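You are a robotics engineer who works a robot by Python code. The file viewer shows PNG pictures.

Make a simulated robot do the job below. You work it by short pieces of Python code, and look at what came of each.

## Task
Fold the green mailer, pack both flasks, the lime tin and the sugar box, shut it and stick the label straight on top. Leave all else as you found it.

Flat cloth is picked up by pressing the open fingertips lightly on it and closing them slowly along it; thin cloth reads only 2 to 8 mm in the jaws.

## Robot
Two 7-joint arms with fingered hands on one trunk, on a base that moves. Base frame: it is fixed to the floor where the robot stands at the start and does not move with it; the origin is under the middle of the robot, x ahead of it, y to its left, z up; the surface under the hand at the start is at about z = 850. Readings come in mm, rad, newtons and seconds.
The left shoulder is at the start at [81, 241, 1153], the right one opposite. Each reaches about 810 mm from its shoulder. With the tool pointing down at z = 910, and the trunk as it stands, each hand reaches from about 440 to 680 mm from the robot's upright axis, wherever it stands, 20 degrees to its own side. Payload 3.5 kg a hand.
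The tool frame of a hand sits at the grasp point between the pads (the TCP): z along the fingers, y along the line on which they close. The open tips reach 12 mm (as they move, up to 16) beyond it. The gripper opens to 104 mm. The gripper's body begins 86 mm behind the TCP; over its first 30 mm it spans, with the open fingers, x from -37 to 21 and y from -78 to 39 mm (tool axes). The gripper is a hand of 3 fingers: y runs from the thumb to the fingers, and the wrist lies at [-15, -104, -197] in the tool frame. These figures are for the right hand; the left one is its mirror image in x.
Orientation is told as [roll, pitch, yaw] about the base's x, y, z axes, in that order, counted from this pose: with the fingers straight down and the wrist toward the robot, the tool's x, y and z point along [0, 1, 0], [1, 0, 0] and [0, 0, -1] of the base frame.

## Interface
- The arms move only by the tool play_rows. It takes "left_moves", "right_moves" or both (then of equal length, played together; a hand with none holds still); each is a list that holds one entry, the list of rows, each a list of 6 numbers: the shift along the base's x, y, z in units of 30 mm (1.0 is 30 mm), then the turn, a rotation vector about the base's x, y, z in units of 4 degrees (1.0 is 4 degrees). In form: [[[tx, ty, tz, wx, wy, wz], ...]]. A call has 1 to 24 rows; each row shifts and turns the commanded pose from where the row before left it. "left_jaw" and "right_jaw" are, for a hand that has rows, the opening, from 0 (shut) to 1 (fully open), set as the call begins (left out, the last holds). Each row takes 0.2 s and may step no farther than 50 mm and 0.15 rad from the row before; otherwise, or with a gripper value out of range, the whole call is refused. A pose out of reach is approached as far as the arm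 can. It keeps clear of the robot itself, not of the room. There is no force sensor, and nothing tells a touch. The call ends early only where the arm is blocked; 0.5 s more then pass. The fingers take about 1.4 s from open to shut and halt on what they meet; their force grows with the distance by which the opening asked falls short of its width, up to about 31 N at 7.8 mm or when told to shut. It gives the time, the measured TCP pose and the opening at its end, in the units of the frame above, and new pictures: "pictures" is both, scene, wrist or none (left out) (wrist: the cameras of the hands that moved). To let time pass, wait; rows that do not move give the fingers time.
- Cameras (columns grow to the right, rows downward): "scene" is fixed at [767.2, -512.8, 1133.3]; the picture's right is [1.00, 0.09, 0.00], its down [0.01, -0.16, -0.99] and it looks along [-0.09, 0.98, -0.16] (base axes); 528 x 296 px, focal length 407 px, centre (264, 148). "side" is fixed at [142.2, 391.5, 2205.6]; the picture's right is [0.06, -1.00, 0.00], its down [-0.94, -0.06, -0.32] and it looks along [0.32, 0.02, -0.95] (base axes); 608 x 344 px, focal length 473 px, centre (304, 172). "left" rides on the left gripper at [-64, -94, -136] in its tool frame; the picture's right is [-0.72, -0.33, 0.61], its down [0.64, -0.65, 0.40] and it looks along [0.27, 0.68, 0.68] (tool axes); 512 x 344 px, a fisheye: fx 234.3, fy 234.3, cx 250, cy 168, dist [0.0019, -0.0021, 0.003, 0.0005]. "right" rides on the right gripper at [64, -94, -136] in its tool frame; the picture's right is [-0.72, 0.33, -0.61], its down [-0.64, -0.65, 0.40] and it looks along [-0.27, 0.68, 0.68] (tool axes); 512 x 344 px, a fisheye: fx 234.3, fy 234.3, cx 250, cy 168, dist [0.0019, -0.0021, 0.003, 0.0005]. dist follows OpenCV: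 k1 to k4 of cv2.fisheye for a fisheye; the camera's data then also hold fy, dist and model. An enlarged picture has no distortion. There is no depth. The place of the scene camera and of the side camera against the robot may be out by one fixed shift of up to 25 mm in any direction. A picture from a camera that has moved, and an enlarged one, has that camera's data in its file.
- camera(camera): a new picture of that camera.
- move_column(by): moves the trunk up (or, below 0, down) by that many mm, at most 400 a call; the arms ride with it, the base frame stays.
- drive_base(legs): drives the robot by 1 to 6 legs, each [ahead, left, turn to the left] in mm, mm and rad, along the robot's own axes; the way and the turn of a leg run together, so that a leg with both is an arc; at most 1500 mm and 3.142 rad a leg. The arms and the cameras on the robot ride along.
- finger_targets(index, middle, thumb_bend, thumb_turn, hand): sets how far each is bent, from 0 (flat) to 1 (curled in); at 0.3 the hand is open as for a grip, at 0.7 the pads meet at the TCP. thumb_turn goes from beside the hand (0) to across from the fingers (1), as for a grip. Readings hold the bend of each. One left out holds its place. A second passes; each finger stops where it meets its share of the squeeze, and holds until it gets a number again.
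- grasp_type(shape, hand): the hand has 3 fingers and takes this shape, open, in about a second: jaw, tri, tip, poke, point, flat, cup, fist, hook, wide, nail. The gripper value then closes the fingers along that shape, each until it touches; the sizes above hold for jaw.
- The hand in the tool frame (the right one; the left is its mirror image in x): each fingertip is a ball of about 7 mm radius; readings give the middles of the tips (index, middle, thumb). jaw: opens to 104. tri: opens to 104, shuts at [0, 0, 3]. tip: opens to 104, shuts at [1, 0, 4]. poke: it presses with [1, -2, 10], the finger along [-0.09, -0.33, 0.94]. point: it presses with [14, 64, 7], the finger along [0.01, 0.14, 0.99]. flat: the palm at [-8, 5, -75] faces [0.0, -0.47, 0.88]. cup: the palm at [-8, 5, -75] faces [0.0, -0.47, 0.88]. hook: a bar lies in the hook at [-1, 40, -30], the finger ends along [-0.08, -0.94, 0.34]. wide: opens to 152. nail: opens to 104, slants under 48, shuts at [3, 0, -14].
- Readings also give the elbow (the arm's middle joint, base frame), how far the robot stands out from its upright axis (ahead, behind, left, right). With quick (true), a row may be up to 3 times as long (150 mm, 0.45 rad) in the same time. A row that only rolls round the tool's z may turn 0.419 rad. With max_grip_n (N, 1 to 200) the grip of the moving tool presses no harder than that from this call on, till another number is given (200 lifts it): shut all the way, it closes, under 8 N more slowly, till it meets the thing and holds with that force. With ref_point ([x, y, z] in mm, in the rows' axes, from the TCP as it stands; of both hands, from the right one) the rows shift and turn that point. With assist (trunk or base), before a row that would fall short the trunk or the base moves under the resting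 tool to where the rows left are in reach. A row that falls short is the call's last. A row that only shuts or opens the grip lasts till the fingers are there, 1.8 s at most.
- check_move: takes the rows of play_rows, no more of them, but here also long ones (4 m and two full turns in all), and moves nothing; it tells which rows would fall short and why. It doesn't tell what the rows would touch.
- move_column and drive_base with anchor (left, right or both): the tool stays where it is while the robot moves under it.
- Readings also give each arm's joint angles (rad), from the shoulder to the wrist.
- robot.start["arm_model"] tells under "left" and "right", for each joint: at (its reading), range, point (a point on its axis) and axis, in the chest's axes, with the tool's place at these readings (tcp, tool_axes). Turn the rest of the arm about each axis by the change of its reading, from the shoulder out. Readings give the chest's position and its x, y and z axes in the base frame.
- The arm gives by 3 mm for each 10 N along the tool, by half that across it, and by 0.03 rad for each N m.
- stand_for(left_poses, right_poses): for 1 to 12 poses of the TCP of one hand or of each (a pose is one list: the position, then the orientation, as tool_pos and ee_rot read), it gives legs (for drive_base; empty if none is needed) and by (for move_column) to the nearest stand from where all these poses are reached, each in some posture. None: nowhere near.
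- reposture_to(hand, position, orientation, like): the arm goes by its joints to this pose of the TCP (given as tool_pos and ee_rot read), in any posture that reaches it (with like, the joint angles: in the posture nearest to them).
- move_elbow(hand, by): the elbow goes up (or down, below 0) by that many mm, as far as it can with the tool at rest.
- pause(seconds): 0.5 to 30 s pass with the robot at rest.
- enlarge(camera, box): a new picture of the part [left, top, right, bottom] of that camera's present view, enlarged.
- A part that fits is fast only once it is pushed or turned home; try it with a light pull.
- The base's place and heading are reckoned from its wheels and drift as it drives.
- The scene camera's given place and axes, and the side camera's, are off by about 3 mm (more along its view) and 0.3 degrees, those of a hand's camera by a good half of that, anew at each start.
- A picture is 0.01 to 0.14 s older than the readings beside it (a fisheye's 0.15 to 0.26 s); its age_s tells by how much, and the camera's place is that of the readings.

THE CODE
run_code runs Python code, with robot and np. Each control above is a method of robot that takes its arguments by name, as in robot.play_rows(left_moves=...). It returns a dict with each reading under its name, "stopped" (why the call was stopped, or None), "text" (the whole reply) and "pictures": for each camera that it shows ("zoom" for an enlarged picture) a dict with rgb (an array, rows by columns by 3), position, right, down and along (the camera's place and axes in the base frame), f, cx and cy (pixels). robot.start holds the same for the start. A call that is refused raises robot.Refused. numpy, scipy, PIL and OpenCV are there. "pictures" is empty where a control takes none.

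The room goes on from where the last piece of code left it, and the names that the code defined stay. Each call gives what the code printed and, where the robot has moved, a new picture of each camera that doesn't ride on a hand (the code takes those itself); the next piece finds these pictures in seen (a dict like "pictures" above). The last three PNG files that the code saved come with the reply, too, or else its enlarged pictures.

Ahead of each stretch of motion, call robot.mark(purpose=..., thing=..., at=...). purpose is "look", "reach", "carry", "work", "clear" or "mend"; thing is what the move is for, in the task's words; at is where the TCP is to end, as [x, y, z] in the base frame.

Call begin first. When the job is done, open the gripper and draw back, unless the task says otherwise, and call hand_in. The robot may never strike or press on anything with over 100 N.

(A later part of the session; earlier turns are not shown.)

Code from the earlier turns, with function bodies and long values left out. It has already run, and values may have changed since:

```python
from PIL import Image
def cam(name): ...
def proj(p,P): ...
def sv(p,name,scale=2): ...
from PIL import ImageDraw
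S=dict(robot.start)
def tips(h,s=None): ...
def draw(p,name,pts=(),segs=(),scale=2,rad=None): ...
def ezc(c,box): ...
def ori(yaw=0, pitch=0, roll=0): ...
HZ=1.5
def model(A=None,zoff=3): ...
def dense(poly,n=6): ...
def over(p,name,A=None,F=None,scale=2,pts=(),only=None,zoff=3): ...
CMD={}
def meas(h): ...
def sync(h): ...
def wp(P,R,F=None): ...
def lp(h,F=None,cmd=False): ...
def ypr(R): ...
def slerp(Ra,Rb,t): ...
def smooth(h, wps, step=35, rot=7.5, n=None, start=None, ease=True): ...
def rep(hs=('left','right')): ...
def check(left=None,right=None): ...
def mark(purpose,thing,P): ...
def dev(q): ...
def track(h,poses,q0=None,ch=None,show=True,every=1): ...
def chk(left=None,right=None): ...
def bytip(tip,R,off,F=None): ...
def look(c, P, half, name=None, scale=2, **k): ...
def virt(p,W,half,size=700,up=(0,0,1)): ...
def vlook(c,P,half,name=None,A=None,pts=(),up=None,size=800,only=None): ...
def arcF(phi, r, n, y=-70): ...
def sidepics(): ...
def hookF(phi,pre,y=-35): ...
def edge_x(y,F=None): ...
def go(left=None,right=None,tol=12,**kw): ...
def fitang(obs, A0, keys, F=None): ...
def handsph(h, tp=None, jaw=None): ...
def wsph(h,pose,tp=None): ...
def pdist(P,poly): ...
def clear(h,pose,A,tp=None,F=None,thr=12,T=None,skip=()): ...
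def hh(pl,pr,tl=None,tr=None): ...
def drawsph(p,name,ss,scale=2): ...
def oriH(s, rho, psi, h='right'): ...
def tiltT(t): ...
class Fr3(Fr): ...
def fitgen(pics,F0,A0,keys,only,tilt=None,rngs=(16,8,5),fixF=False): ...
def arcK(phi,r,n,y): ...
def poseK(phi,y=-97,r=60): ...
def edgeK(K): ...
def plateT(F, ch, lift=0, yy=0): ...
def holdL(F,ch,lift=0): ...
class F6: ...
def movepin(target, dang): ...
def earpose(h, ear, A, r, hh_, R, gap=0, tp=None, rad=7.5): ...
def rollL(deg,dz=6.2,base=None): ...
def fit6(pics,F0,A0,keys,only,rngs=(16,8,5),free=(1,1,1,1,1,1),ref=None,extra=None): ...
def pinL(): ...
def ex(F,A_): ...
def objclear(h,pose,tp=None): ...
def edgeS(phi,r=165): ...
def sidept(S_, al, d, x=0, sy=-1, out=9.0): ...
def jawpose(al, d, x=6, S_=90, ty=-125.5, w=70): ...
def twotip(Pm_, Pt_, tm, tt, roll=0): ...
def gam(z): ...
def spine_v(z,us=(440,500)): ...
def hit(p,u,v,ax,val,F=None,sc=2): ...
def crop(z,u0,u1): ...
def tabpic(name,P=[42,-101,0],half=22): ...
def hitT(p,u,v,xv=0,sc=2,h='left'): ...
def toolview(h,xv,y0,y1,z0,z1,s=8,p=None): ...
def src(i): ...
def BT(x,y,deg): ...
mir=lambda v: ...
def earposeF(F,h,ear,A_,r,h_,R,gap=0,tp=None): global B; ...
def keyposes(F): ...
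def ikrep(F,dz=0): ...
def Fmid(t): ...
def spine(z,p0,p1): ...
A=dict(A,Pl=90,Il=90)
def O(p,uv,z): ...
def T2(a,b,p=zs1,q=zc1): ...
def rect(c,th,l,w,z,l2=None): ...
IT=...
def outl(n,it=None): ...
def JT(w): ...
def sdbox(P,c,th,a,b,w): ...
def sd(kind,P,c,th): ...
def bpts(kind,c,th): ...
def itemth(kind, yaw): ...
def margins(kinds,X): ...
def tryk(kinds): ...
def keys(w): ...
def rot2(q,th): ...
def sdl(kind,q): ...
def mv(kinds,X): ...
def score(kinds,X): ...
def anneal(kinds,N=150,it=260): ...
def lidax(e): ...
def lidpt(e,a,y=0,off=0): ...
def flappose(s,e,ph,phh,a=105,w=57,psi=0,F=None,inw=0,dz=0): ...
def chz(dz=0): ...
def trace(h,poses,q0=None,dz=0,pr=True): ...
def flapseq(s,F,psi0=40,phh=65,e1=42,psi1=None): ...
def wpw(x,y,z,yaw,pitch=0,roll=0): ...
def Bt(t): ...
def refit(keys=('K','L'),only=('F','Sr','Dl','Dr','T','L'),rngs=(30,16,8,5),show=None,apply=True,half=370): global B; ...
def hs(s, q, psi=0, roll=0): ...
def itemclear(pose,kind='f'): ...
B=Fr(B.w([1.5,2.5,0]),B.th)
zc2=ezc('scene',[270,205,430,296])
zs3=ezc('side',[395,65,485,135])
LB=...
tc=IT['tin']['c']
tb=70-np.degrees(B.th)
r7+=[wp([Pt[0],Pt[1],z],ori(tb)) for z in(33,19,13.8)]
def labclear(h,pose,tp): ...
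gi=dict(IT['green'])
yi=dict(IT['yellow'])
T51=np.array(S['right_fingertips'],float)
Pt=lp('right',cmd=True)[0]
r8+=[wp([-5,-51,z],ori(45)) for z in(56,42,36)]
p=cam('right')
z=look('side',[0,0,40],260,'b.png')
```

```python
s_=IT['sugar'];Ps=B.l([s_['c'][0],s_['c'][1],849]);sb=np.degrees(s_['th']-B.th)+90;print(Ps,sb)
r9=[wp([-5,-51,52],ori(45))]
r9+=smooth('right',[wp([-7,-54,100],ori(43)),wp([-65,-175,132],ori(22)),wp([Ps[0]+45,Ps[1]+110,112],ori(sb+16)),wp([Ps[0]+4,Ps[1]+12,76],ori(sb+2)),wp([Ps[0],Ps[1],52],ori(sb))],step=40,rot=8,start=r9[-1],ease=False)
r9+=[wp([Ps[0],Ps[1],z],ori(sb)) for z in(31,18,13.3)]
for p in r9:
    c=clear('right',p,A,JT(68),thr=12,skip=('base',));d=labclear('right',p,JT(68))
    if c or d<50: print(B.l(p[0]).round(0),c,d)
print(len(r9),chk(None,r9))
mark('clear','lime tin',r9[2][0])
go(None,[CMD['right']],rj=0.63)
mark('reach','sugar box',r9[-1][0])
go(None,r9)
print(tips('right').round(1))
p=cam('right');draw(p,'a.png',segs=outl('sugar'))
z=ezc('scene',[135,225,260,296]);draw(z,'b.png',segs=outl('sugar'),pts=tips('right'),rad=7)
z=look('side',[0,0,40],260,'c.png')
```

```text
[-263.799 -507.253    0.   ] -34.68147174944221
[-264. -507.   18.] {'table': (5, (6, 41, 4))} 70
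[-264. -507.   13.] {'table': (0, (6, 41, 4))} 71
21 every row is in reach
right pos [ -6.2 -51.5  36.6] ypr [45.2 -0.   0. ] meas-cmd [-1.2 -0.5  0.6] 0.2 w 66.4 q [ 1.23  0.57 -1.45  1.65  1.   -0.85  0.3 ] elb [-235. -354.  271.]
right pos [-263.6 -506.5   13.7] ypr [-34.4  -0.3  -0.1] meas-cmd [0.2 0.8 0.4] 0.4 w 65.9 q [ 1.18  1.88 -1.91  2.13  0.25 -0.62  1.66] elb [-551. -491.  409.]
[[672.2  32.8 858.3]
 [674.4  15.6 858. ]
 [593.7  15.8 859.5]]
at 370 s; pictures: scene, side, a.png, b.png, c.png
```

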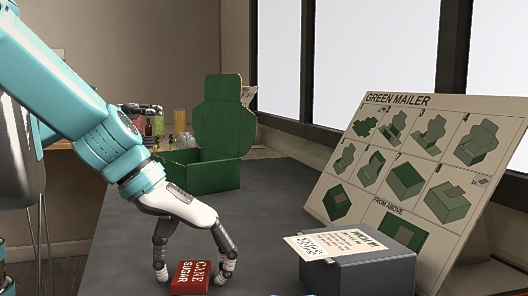

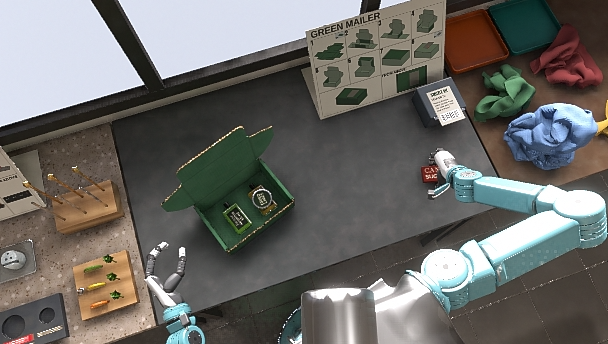

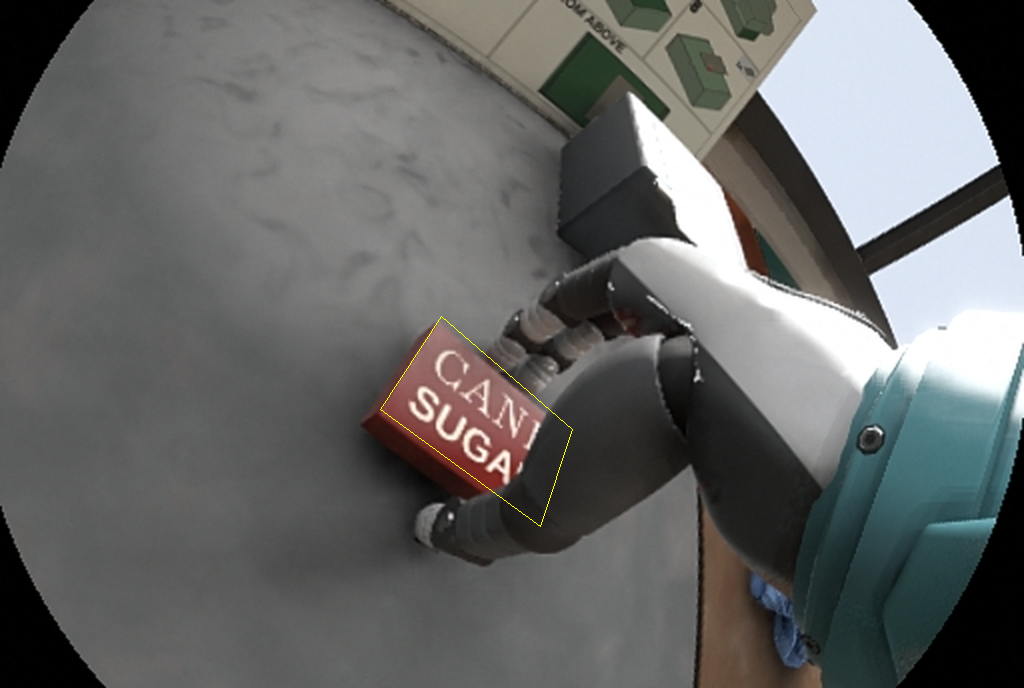

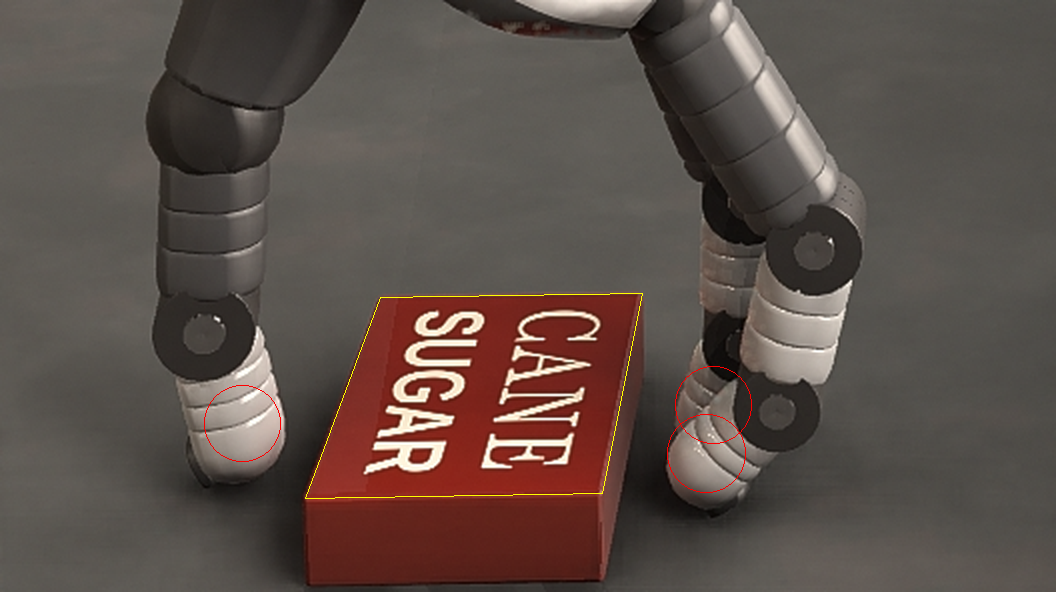

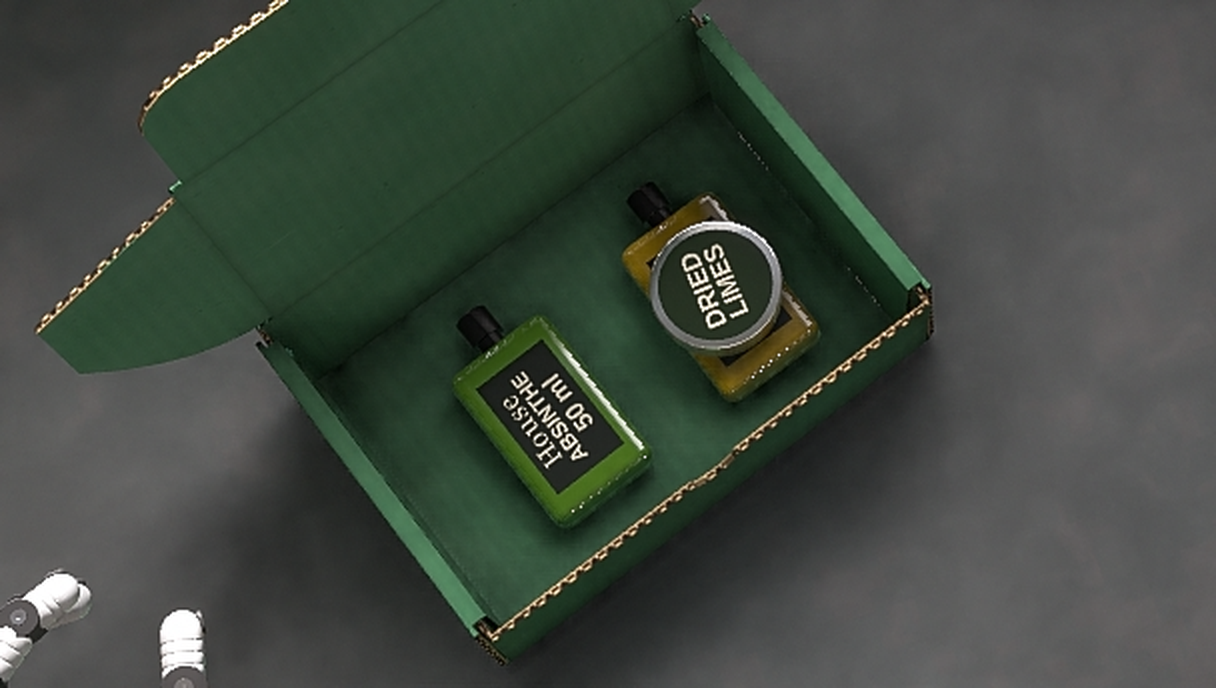

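```python
go(None,[CMD['right']],rj=0,max_grip_n=12)
za=look('side',[90,0,200],270);zb=look('scene',[60,0,170],330);zc=look('scene',[90,-100,150],170)
only=['K','L','T','Dl','Dr','F','Pl','Pr','Sr']
over(za,'a.png',A,only=only,zoff=1.5);over(zb,'b.png',A,only=only,zoff=1.5);over(zc,'c.png',A,only=only,zoff=1.5)
print(HZ,{k:model(A,1.5)[k].round(1).tolist() for k in('L','T','Dr','F')})
```

```text
right pos [-263.7 -506.4   13.7] ypr [-34.4  -0.3  -0.1] meas-cmd [0.1 0.9 0.4] 0.4 w 42.5 q [ 1.18  1.88 -1.91  2.13  0.25 -0.62  1.66] elb [-549. -494.  406.]
1.5 {'L': [[84.3, -105.0, 82.1], [94.6, -105.0, 231.3], [94.6, 105.0, 231.3], [84.3, 105.0, 82.1]], 'T': [[94.6, -100.0, 231.3], [98.3, -100.0, 284.1], [99.1, -95.0, 296.1], [99.6, -87.0, 303.1], [99.8, -77.0, 306.1], [99.8, 77.0, 306.1], [99.6, 87.0, 303.1], [99.1, 95.0, 296.1], [98.3, 100.0, 284.1], [94.6, 100.0, 231.3]], 'Dr': [[84.4, -105.0, 84.6], [84.6, -117.0, 86.6], [84.9, -129.0, 91.6], [85.5, -141.0, 100.6], [87.1, -161.0, 122.5], [88.8, -177.0, 147.5], [92.4, -177.0, 199.3], [94.1, -105.0, 224.3]], 'F': [[-76.5, -113.0, 1.5], [-83.6, -113.0, 82.2], [-83.6, 113.0, 82.2], [-76.5, 113.0, 1.5]]}
at 372 s; pictures: scene, side, a.png, b.png, c.png
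```

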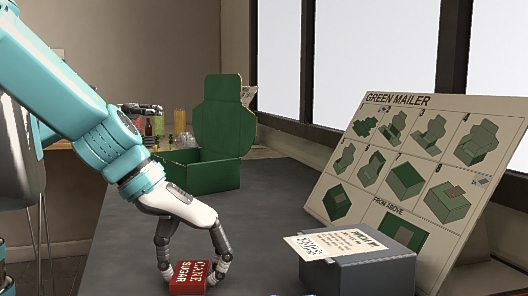

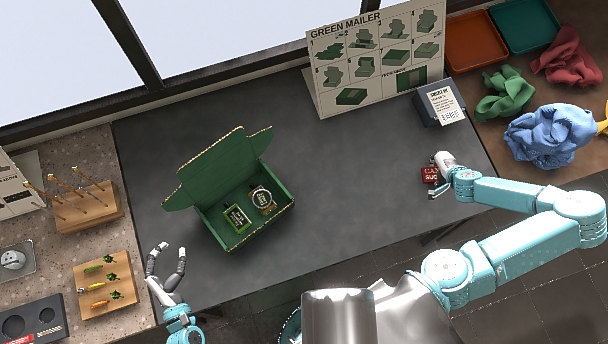

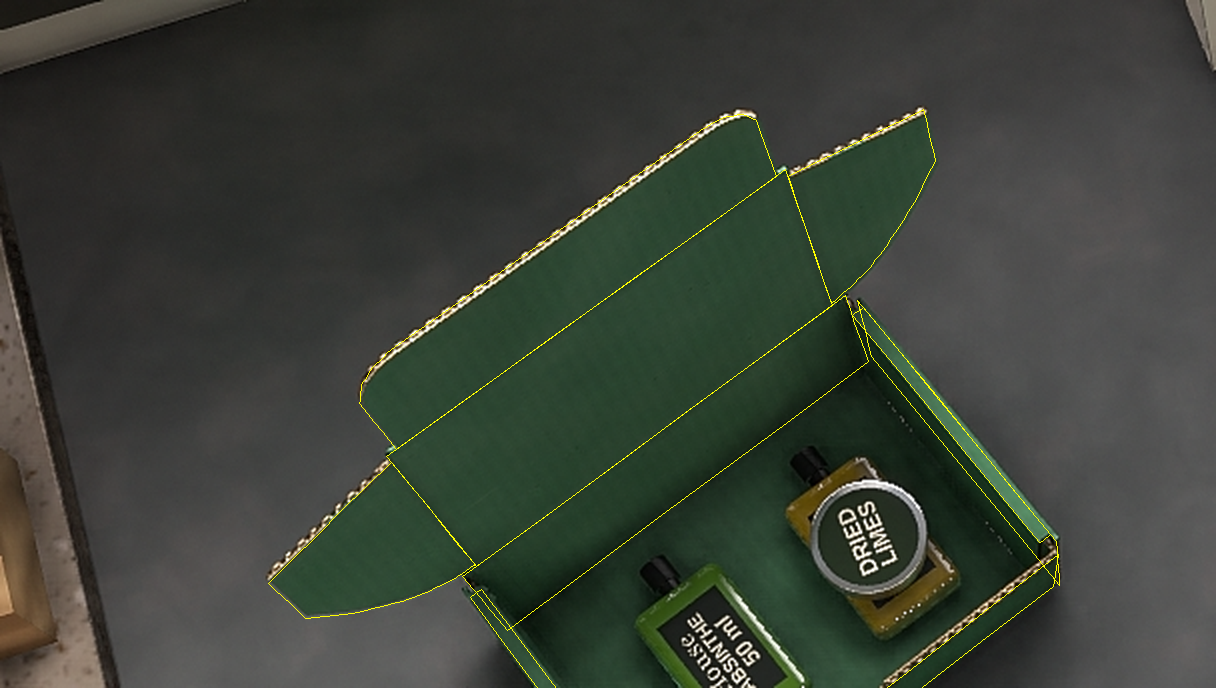

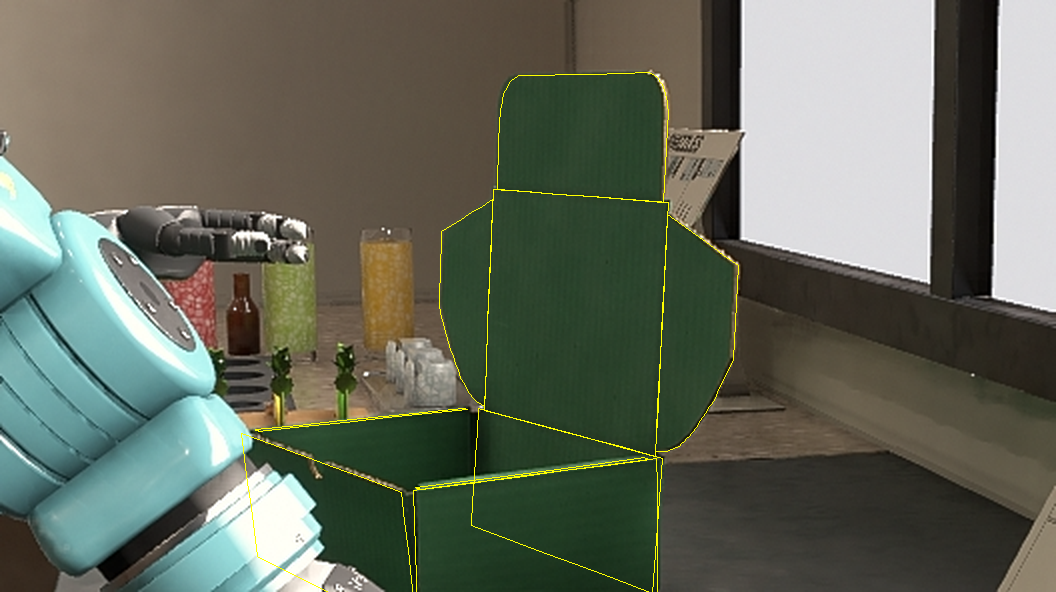

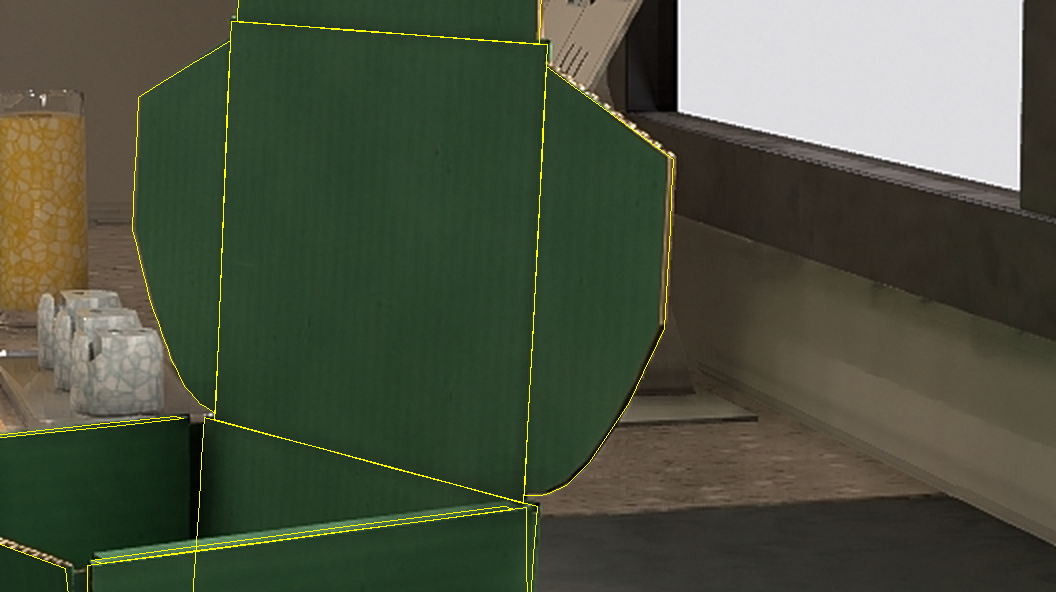

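```python
T42=np.array(S['right_fingertips'],float)
Ps=lp('right',cmd=True)[0]
r10=smooth('right',[wp([Ps[0]+2,Ps[1]+4,50],ori(sb)),wp([Ps[0]+60,Ps[1]+120,112],ori(sb+8)),wp([-55,-150,134],ori(-8)),wp([-10,20,120],ori(0)),wp([-5,36,80],ori(0))],step=42,rot=8,ease=False)
r10+=[wp([-5,36,z],ori(0)) for z in(56,42,35.6)]
for p in r10:
    c=clear('right',p,A,JT(60),thr=20,skip=('base',));d=itemclear(p,'t');e=hh(CMD['left'],p,JT(33),T42)
    if c or d or e<60: print(B.l(p[0]).round(0),c,d,e)
print(len(r10))
mark('carry','sugar box',r10[-1][0])
go(None,r10)
p=cam('right');sv(p,'a.png')
z=look('side',[0,0,40],260,'b.png')
```

```text
[-5. 36. 36.] {'F': (19, (2, -45, -51))} {} 90
21
right pos [-2.4 39.  35.7] ypr [ 0.  -0.2  0.2] meas-cmd [2.6 3.  0.1] 0.3 w 41.5 q [ 1.27  0.16 -1.58  1.55  0.53 -1.37  1.44] elb [-195. -239.  266.]
at 376 s; pictures: scene, side, a.png, b.png
```

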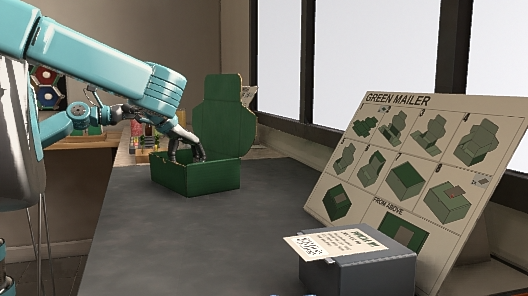

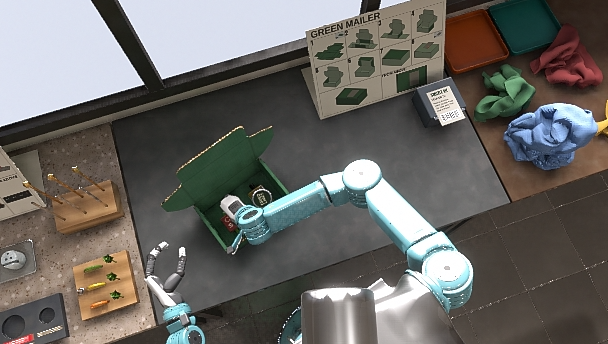

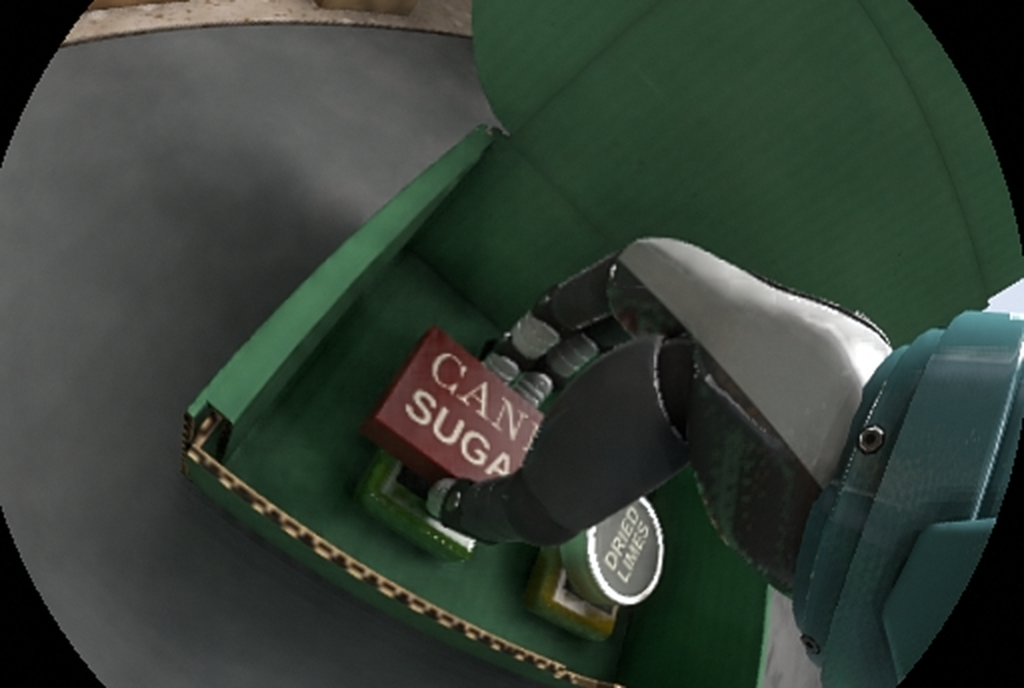

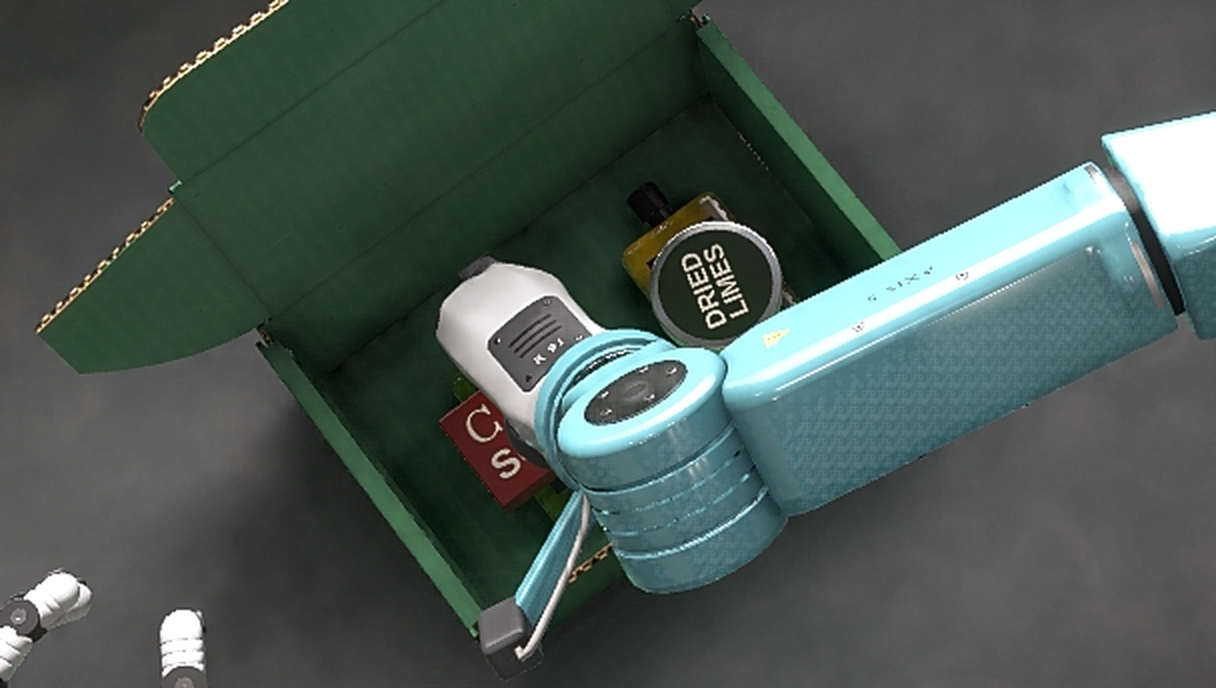

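```python
XH,ZH=84.3,82.1;E0=94.
def tuckax(e,th):
    a=np.radians(e-th);return np.array([-np.cos(a),0,np.sin(a)]),np.array([np.sin(a),0,np.cos(a)])
def tuckpt(e,th,r,y,off):
    t,m=tuckax(e,th);return lidpt(e,149.5,y)+r*t+off*m
TR62=JT(65);TL45=JT(45);TS=JT(2)
RP=ori(35,30)
def rpull(th,r=62,y=66,off=9.5,R=None):
    R=RP if R is None else R
    return wp(tuckpt(E0,th,r,y,off)-R@TR62[0],R)
Lp=flappose(1,E0,0,0,a=116,w=-16,psi=45)
for th in(0,30,60,85,100,108):
    A2=dict(A,T=th);p=rpull(th)
    print(th,B.l(p[0]).round(0),'R',clear('right',p,A2,TR62,thr=10),'L',clear('left',Lp,A2,TS,thr=10),hh(Lp,p,TS,TR62))
def back(p,d): return (p[0]-p[1][:,2]*d,p[1])
Lpre=back(Lp,72)
l11=smooth('left',[wp([35,200,250],slerp(hs(1,35),B.R.T@Lp[1],0.7)),wp([85,156,262],B.R.T@Lp[1]),back(Lp,45),Lp],step=26,rot=7.5)
r11=[wp([-5,36,52],ori(0))]
top=rpull(0,r=92,off=14)
r11+=smooth('right',[wp([-6,35,105],ori(2,0)),wp([-10,30,230],ori(22,20)),wp(B.l(top[0])+[-40,0,2],RP),top,rpull(0,off=14)],step=32,start=r11[-1])
print(len(l11),len(r11))
l11=[CMD['left']]*(len(r11)-len(l11))+l11
for pl,p in zip(l11,r11): print(B.l(pl[0]).round(0),clear('left',pl,A,TL45,thr=12),B.l(p[0]).round(0),clear('right',p,A,TR62,thr=14),hh(pl,p,TL45,TR62))
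print(chk(l11,r11))
```

```text
0 [ 82.  40. 276.] R {'T': (-6, (6, 40, -6))} L {'L': (-2, (0, -8, 3)), 'Dl': (4, (0, -14, -14))} 55
30 [ 49.  40. 275.] R {'T': (0, (6, 39, 4))} L {'L': (-2, (0, -8, 3)), 'Dl': (4, (0, -14, -14))} 57
60 [ 22.  40. 258.] R {'T': (0, (6, 39, 4))} L {'L': (-2, (0, -8, 3)), 'T': (8, (-1, -23, -40)), 'Dl': (4, (0, -14, -14))} 49
85 [  8.  40. 234.] R {'T': (0, (6, 39, 4))} L {'L': (-2, (0, -8, 3)), 'T': (2, (-1, -20, -31)), 'Dl': (4, (0, -14, -14))} 45
100 [  5.  40. 218.] R {'T': (-2, (-11, 39, 4))} L {'L': (-2, (0, -8, 3)), 'T': (-1, (-1, -20, -31)), 'Dl': (4, (0, -14, -14))} 42
108 [  6.  40. 209.] R {'T': (-3, (-11, 39, 4))} L {'L': (-2, (0, -8, 3)), 'T': (-2, (-1, -20, -31)), 'Dl': (4, (0, -14, -14))} 39
14 14
[-12. 217. 203.] {} [-5. 36. 52.] {} 88
[ -5. 219. 215.] {} [-5. 36. 72.] {} 94
[  3. 218. 225.] {} [ -6.  35. 100.] {} 102
[ 12. 215. 234.] {} [ -7.  34. 129.] {} 125
[ 21. 210. 241.] {} [ -8.  33. 159.] {} 131
[ 31. 203. 248.] {} [ -9.  31. 188.] {} 127
[ 43. 193. 253.] {} [-10.  30. 216.] {} 119
[ 61. 177. 259.] {} [ -8.  30. 242.] {} 104
[ 80. 161. 262.] {} [  5.  33. 272.] {} 87
[ 91. 147. 257.] {} [ 26.  37. 297.] {} 82
[ 94. 129. 238.] {} [ 49.  40. 308.] {'T': (13, (-11, 39, 4))} 84
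[ 95. 113. 221.] {} [ 82.  40. 307.] {'T': (9, (6, 39, 4))} 80
[ 94.  96. 205.] {} [ 88.  40. 293.] {'T': (5, (6, 39, 4))} 67
[ 92.  89. 198.] {} [ 86.  40. 276.] {'T': (-3, (7, 41, -16))} 56
every row is in reach
at 376 s; pictures: scene, side
```

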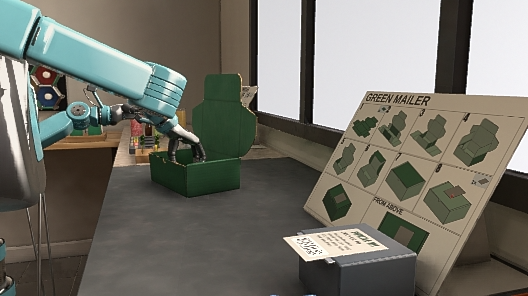

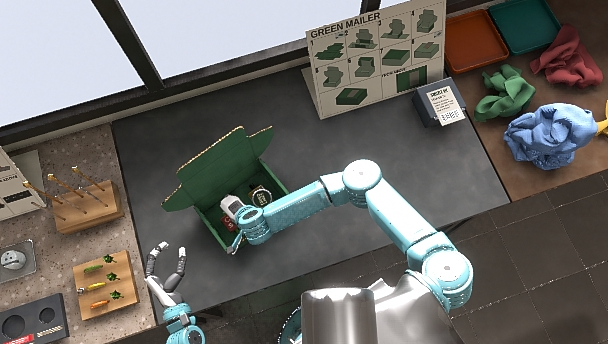

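```python
handsph_old=handsph
def handsph(h,tp=None,jaw=None):
    m=1 if h=='right' else -1
    if tp is None: tp=np.array(S[h+'_fingertips'],float)*[m,1,1]
    tp=np.array(tp,float);out=[]
    def chain(pts,rs):
        for a,b,ra,rb in zip(pts[:-1],pts[1:],rs[:-1],rs[1:]):
            a=np.array(a,float);b=np.array(b,float);n=max(2,int(np.linalg.norm(b-a)/9)+1)
            for t in np.linspace(0,1,n): out.append([*(a+(b-a)*t),ra+(rb-ra)*t])
    def mid(a,c,l1,l2,sg):
        a=np.array(a,float);d=c-a;Ld=min(np.linalg.norm(d),l1+l2-.1);u=d/np.linalg.norm(d);x=(l1*l1-l2*l2+Ld*Ld)/(2*Ld);n=np.array([0,u[2],-u[1]]);n/=np.linalg.norm(n)
        return a+u*x+sg*n*np.sqrt(max(0,l1*l1-x*x))
    for mcp,t in(((14,27,-84),tp[0]),((-12,31,-82),tp[1])):
        al=np.radians(56+(39.5-t[1])*0.35);d=t+15.3*np.array([0,np.sin(al),-np.cos(al)])
        chain([mcp,mid(mcp,d,52.6,33.5,1),d,t],[11,9.5,8.3,7.7])
    be=np.radians(21+(41+tp[2][1])*0.6);d=tp[2]+19.8*np.array([0,-np.sin(be),-np.cos(be)]);cm=(4,-30,-103)
    chain([cm,mid(cm,d,47,43.5,-1),d,tp[2]],[17,13,10,8.7])
    for x in(-13,9): chain([(x,24,-88),(x-2,-10,-108),(x-8,-45,-135)],[14,18,24])
    chain([(-15,-62,-146),(-15,-75,-162),(-15,-104,-197)],[40,44,55])
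    chain([(25,-82,-170),(64,-94,-136)],[10,10]);out.append([64,-94,-136,21])
    o=np.array(out);o[:,0]*=m;return o
def drawhand(p,name,hs_=('left','right'),scale=2):
    im=Image.fromarray(p['rgb'].astype(np.uint8)); im=im.resize((im.width*scale,im.height*scale),Image.LANCZOS);d=ImageDraw.Draw(im)
    for h in hs_:
        s=wsph(h,meas(h))
        for x in s[::2]:
            u,v=proj(p,x[:3])[0]*scale;r=x[3]*p['f']*scale/np.linalg.norm(x[:3]-p['position']);d.ellipse([u-r,v-r,u+r,v+r],outline=(255,0,0))
    im.save(name)
z=look('side',[-75,240,195],200);drawhand(z,'a.png',('left',));print(np.round(S['left_fingertips'],1))
```

```text
[[ -6.1  22.6   4.1]
 [ 10.7  22.6   4. ]
 [  0.4 -24.5   3.6]]
at 376 s; pictures: a.png
```

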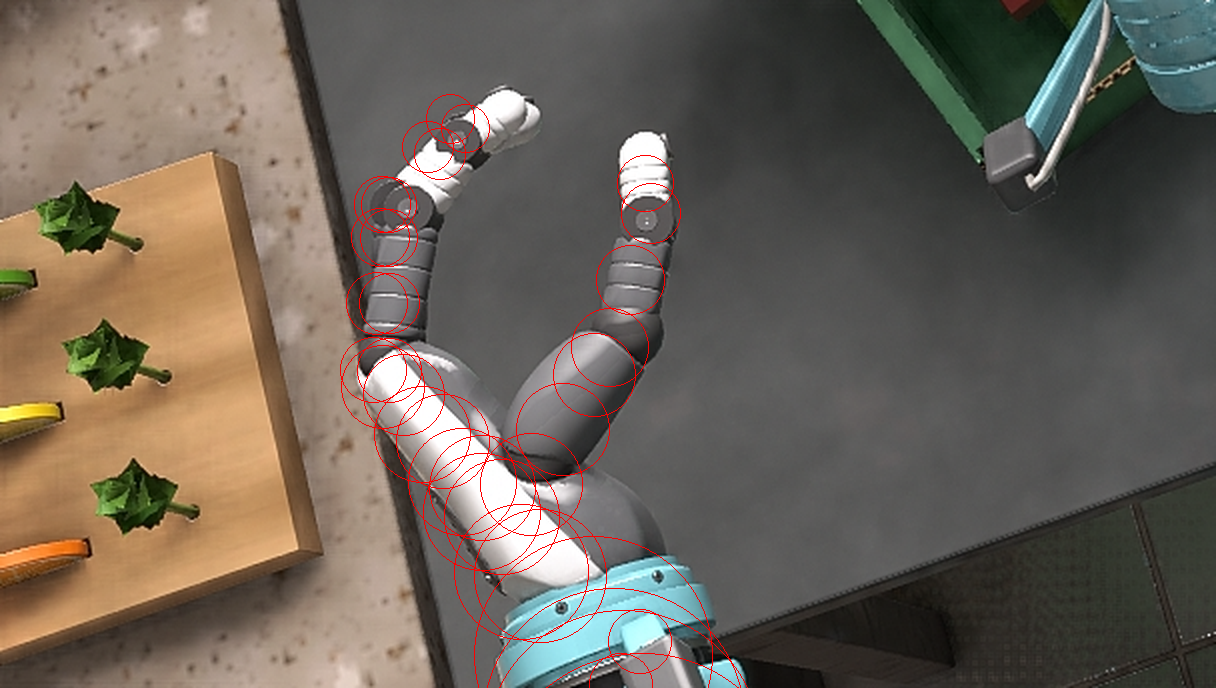

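```python
for pit in(15,25):
  RP=ori(35,pit)
  Lp=flappose(1,E0,0,0,a=110,w=-15,psi=45)
  for th in(0,30,60,85,100,108):
    A2=dict(A,T=th);p=rpull(th)
    print(pit,th,B.l(p[0]).round(0),'R',clear('right',p,A2,TR62,thr=10),'L',clear('left',Lp,A2,TS,thr=10),hh(Lp,p,TS,TR62))
s=wsph('left',Lp,TS);P=B.l(s[:,:3]);o=handsph('left',TS);d=pdist(P,model(A,1.5)['Dl'])-s[:,3]-1.5
print([(tuple(o[i,:3].round().astype(int).tolist()),round(float(d[i]))) for i in np.argsort(d)[:14]])
```

```text
15 0 [ 80.  38. 286.] R {'T': (0, (6, 39, 4))} L {'L': (-1, (0, -8, 3)), 'Dl': (4, (11, 8, 4))} 62
15 30 [ 47.  38. 285.] R {'T': (0, (6, 39, 4))} L {'L': (-1, (0, -8, 3)), 'Dl': (4, (11, 8, 4))} 64
15 60 [ 20.  38. 268.] R {'T': (0, (6, 39, 4))} L {'L': (-1, (0, -8, 3)), 'Dl': (4, (11, 8, 4))} 52
15 85 [  6.  38. 244.] R {'T': (0, (6, 39, 4))} L {'L': (-1, (0, -8, 3)), 'T': (9, (0, -24, -34)), 'Dl': (4, (11, 8, 4))} 45
15 100 [  3.  38. 228.] R {'T': (-1, (-11, 39, 4))} L {'L': (-1, (0, -8, 3)), 'T': (4, (0, -24, -34)), 'Dl': (4, (11, 8, 4))} 38
15 108 [  3.  38. 220.] R {'T': (-2, (-11, 39, 4))} L {'L': (-1, (0, -8, 3)), 'T': (2, (0, -24, -34)), 'Dl': (4, (11, 8, 4))} 34
25 0 [ 81.  39. 280.] R {'T': (0, (6, 39, 4))} L {'L': (-1, (0, -8, 3)), 'Dl': (4, (11, 8, 4))} 62
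25 30 [ 48.  39. 278.] R {'T': (0, (6, 39, 4))} L {'L': (-1, (0, -8, 3)), 'Dl': (4, (11, 8, 4))} 64
25 60 [ 21.  39. 261.] R {'T': (0, (6, 39, 4))} L {'L': (-1, (0, -8, 3)), 'Dl': (4, (11, 8, 4))} 55
25 85 [  7.  39. 238.] R {'T': (0, (6, 39, 4))} L {'L': (-1, (0, -8, 3)), 'T': (9, (0, -24, -34)), 'Dl': (4, (11, 8, 4))} 47
25 100 [  4.  39. 221.] R {'T': (-1, (-11, 39, 4))} L {'L': (-1, (0, -8, 3)), 'T': (4, (0, -24, -34)), 'Dl': (4, (11, 8, 4))} 40
25 108 [  5.  39. 213.] R {'T': (-2, (-11, 39, 4))} L {'L': (-1, (0, -8, 3)), 'T': (2, (0, -24, -34)), 'Dl': (4, (11, 8, 4))} 36
[((11, 8, 4), 4), ((0, -15, -5), 8), ((0, -9, 3), 9), ((0, -23, -23), 11), ((0, -22, -12), 11), ((0, -22, -12), 11), ((-1, -25, -34), 12), ((-1, -26, -45), 13), ((11, 22, -1), 13), ((11, 22, -1), 13), ((-6, 8, 4), 15), ((-2, -28, -56), 17), ((-2, -28, -56), 17), ((11, 28, -11), 18)]
at 376 s; pictures: none, as the robot has not moved
```

```python
RP=ori(35,20);Lp=flappose(1,E0,0,0,a=110,w=-15,psi=45);RL=B.R.T@Lp[1]
l11=smooth('left',[wp([30,205,250],slerp(hs(1,35),RL,0.7)),wp([84,160,262],RL),back(Lp,50),Lp],step=25,rot=7.5)
r11=[wp([-4,37,52],ori(0))]
top=rpull(0,r=99,off=19)
r11+=smooth('right',[wp([-6,35,105],ori(2,0)),wp([-8,30,240],ori(24,14)),wp(B.l(top[0])+[-45,0,2],RP),top,rpull(0,off=17)],step=31,start=r11[-1])
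l11=[CMD['left']]*(len(r11)-len(l11))+l11
for pl,p in zip(l11,r11):
    a=clear('left',pl,A,TL45,thr=11);b=clear('right',p,A,TR62,thr=12)
    if a or b: print(B.l(pl[0]).round(0),a,B.l(p[0]).round(0),b)
print(len(l11),len(r11),chk(l11,r11))
mark('clear','sugar box',r11[2][0])
go(None,[CMD['right']],rj=0.62)
mark('reach','green mailer tuck flap',r11[-1][0])
go(l11,r11,lj=0.3)
print(B.l(tips('left')).round(1),B.l(tips('right')).round(1))
only=['K','L','T','Dl','Dr','F','Pl','Pr']
za=look('side',[60,40,200],300);zb=look('scene',[60,40,200],260)
over(za,'a.png',A,only=only,zoff=1.5,pts=np.r_[tips('left'),tips('right')]);over(zb,'b.png',A,only=only,zoff=1.5,pts=np.r_[tips('left'),tips('right')])
sv(cam('left'),'c.png')
```

```text
[ 93.  97. 199.] {} [ 91.  39. 300.] {'T': (11, (6, 39, 4))}
[ 92.  90. 192.] {} [ 88.  39. 283.] {'T': (8, (6, 39, 4))}
15 15 every row is in reach
right pos [-2.5 38.8 36. ] ypr [ 0.  -0.2  0.2] meas-cmd [2.5 2.8 0.4] 0.3 w 64.1 q [ 1.27  0.16 -1.58  1.55  0.53 -1.37  1.44] elb [-195. -238.  265.]
left pos [ 91.9  90.4 190.1] ypr [  4.1  -5.4 -44.4] meas-cmd [-0.1  0.4 -1.7] 0.6 w 45.2 q [ 0.86  0.36 -0.43  1.63  0.84 -1.25  0.9 ] elb [-219.  356.  196.]
right pos [ 91.2  37.9 281.5] ypr [35.1 19.8 -0.3] meas-cmd [ 3.7 -0.8 -1. ] 0.3 w 64.4 q [ 1.59  0.35 -1.3   1.54  0.97 -0.94  0.6 ] elb [-181. -300.  372.]
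[[121.4  83.9 189.9]
 [121.3  95.  177.4]
 [ 60.   88.7 190. ]] [[118.3  64.5 290.7]
 [128.5  51.2 290.6]
 [ 60.   17.  264.8]]
at 381 s; pictures: scene, side, a.png, b.png, c.png
```

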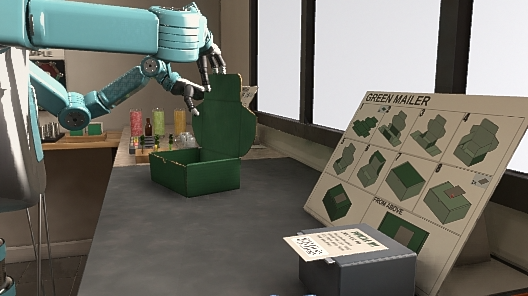

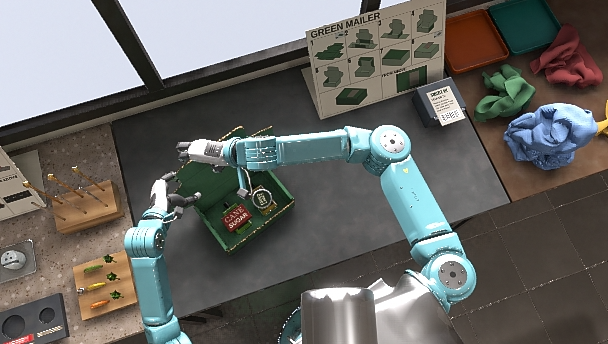

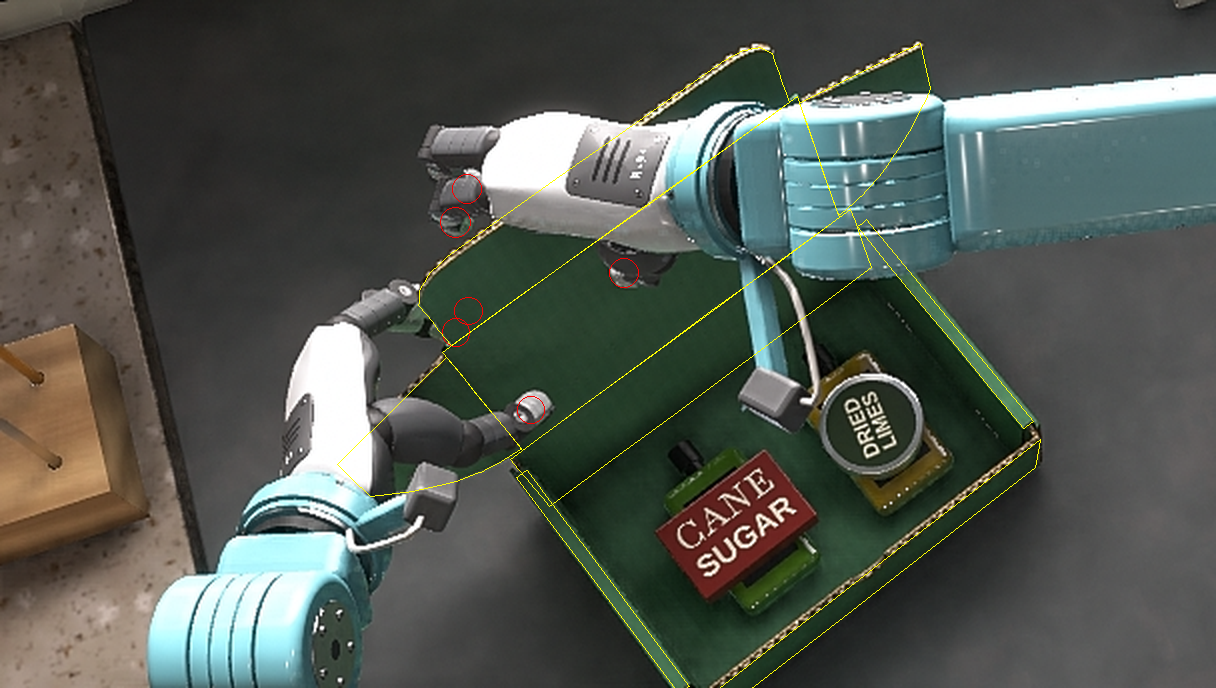

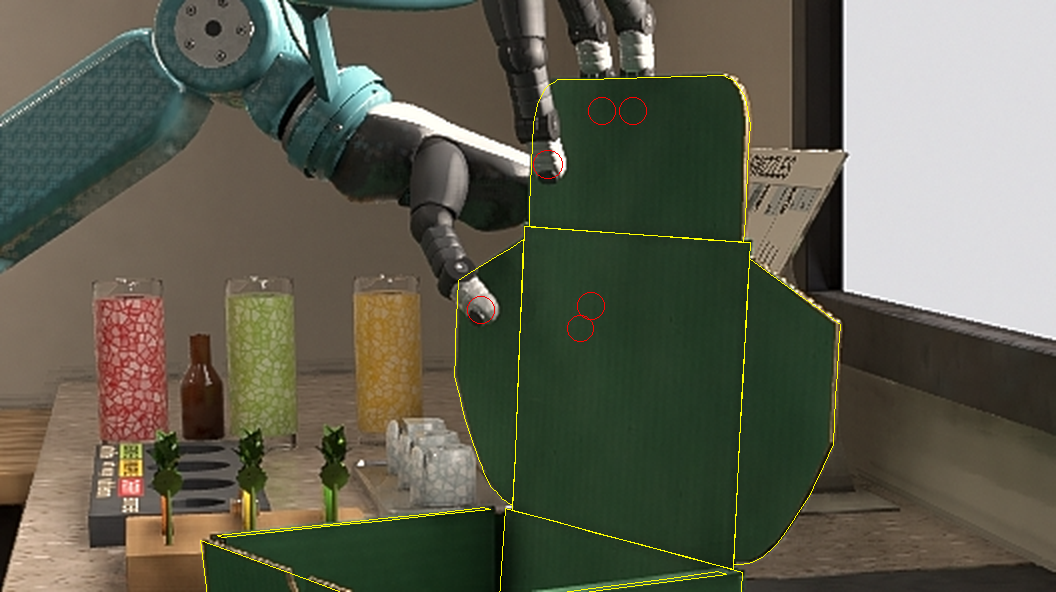

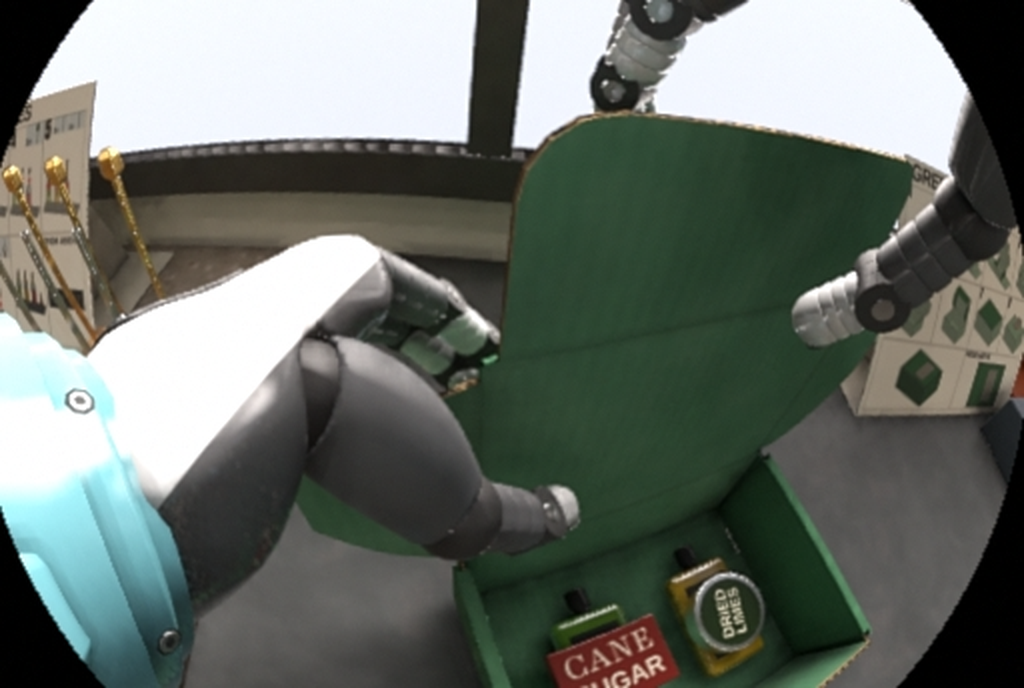

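```python
mark('work','green mailer tuck flap',rpull(100)[0])
go([CMD['left']],None,lj=0,max_grip_n=200)
print(np.round(S['left_fingertips'],1))
Lpd=(Lp[0]-[0,0,2.5],Lp[1])
go([Lpd],[rpull(0,off=11)]+[rpull(t) for t in(10,24,38,50)],max_grip_n=200)
print(B.l(tips('left')).round(1),B.l(tips('right')).round(1))
A['T']=50
za=look('side',[60,40,200],300);zb=look('scene',[40,40,170],330)
over(za,'a.png',A,only=only,zoff=1.5);over(zb,'b.png',A,only=only,zoff=1.5)
sv(cam('left'),'c.png')
```

```text
left pos [ 92.   91.1 191.7] ypr [  4.4  -5.4 -44.3] meas-cmd [ 0.   1.1 -0.1] 0.8 w 0.0 q [ 0.86  0.36 -0.43  1.63  0.83 -1.25  0.91] elb [-221.  357.  192.]
[[-5.9  5.6  3.8]
 [ 9.9  6.9  3.1]
 [ 0.3 -4.6  2. ]]
left pos [ 91.1  90.3 189.3] ypr [  3.9  -5.3 -44.4] meas-cmd [-0.8  0.3 -0. ] 0.5 w 0.0 q [ 0.85  0.36 -0.43  1.63  0.84 -1.25  0.9 ] elb [-219.  357.  191.]
right pos [ 31.4  39.2 274.8] ypr [34.8 20.1 -0.3] meas-cmd [3.1 0.4 3. ] 0.4 w 66.0 q [ 1.55  0.43 -1.29  1.83  0.84 -1.06  0.8 ] elb [-194. -318.  354.]
[[ 94.6  84.  190.8]
 [ 97.4  95.2 179.7]
 [ 84.1  89.3 187.6]] [[ 62.5  68.5 286. ]
 [ 68.7  52.3 284.1]
 [  0.1  18.5 257.9]]
at 386 s; pictures: scene, side, a.png, b.png, c.png
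```

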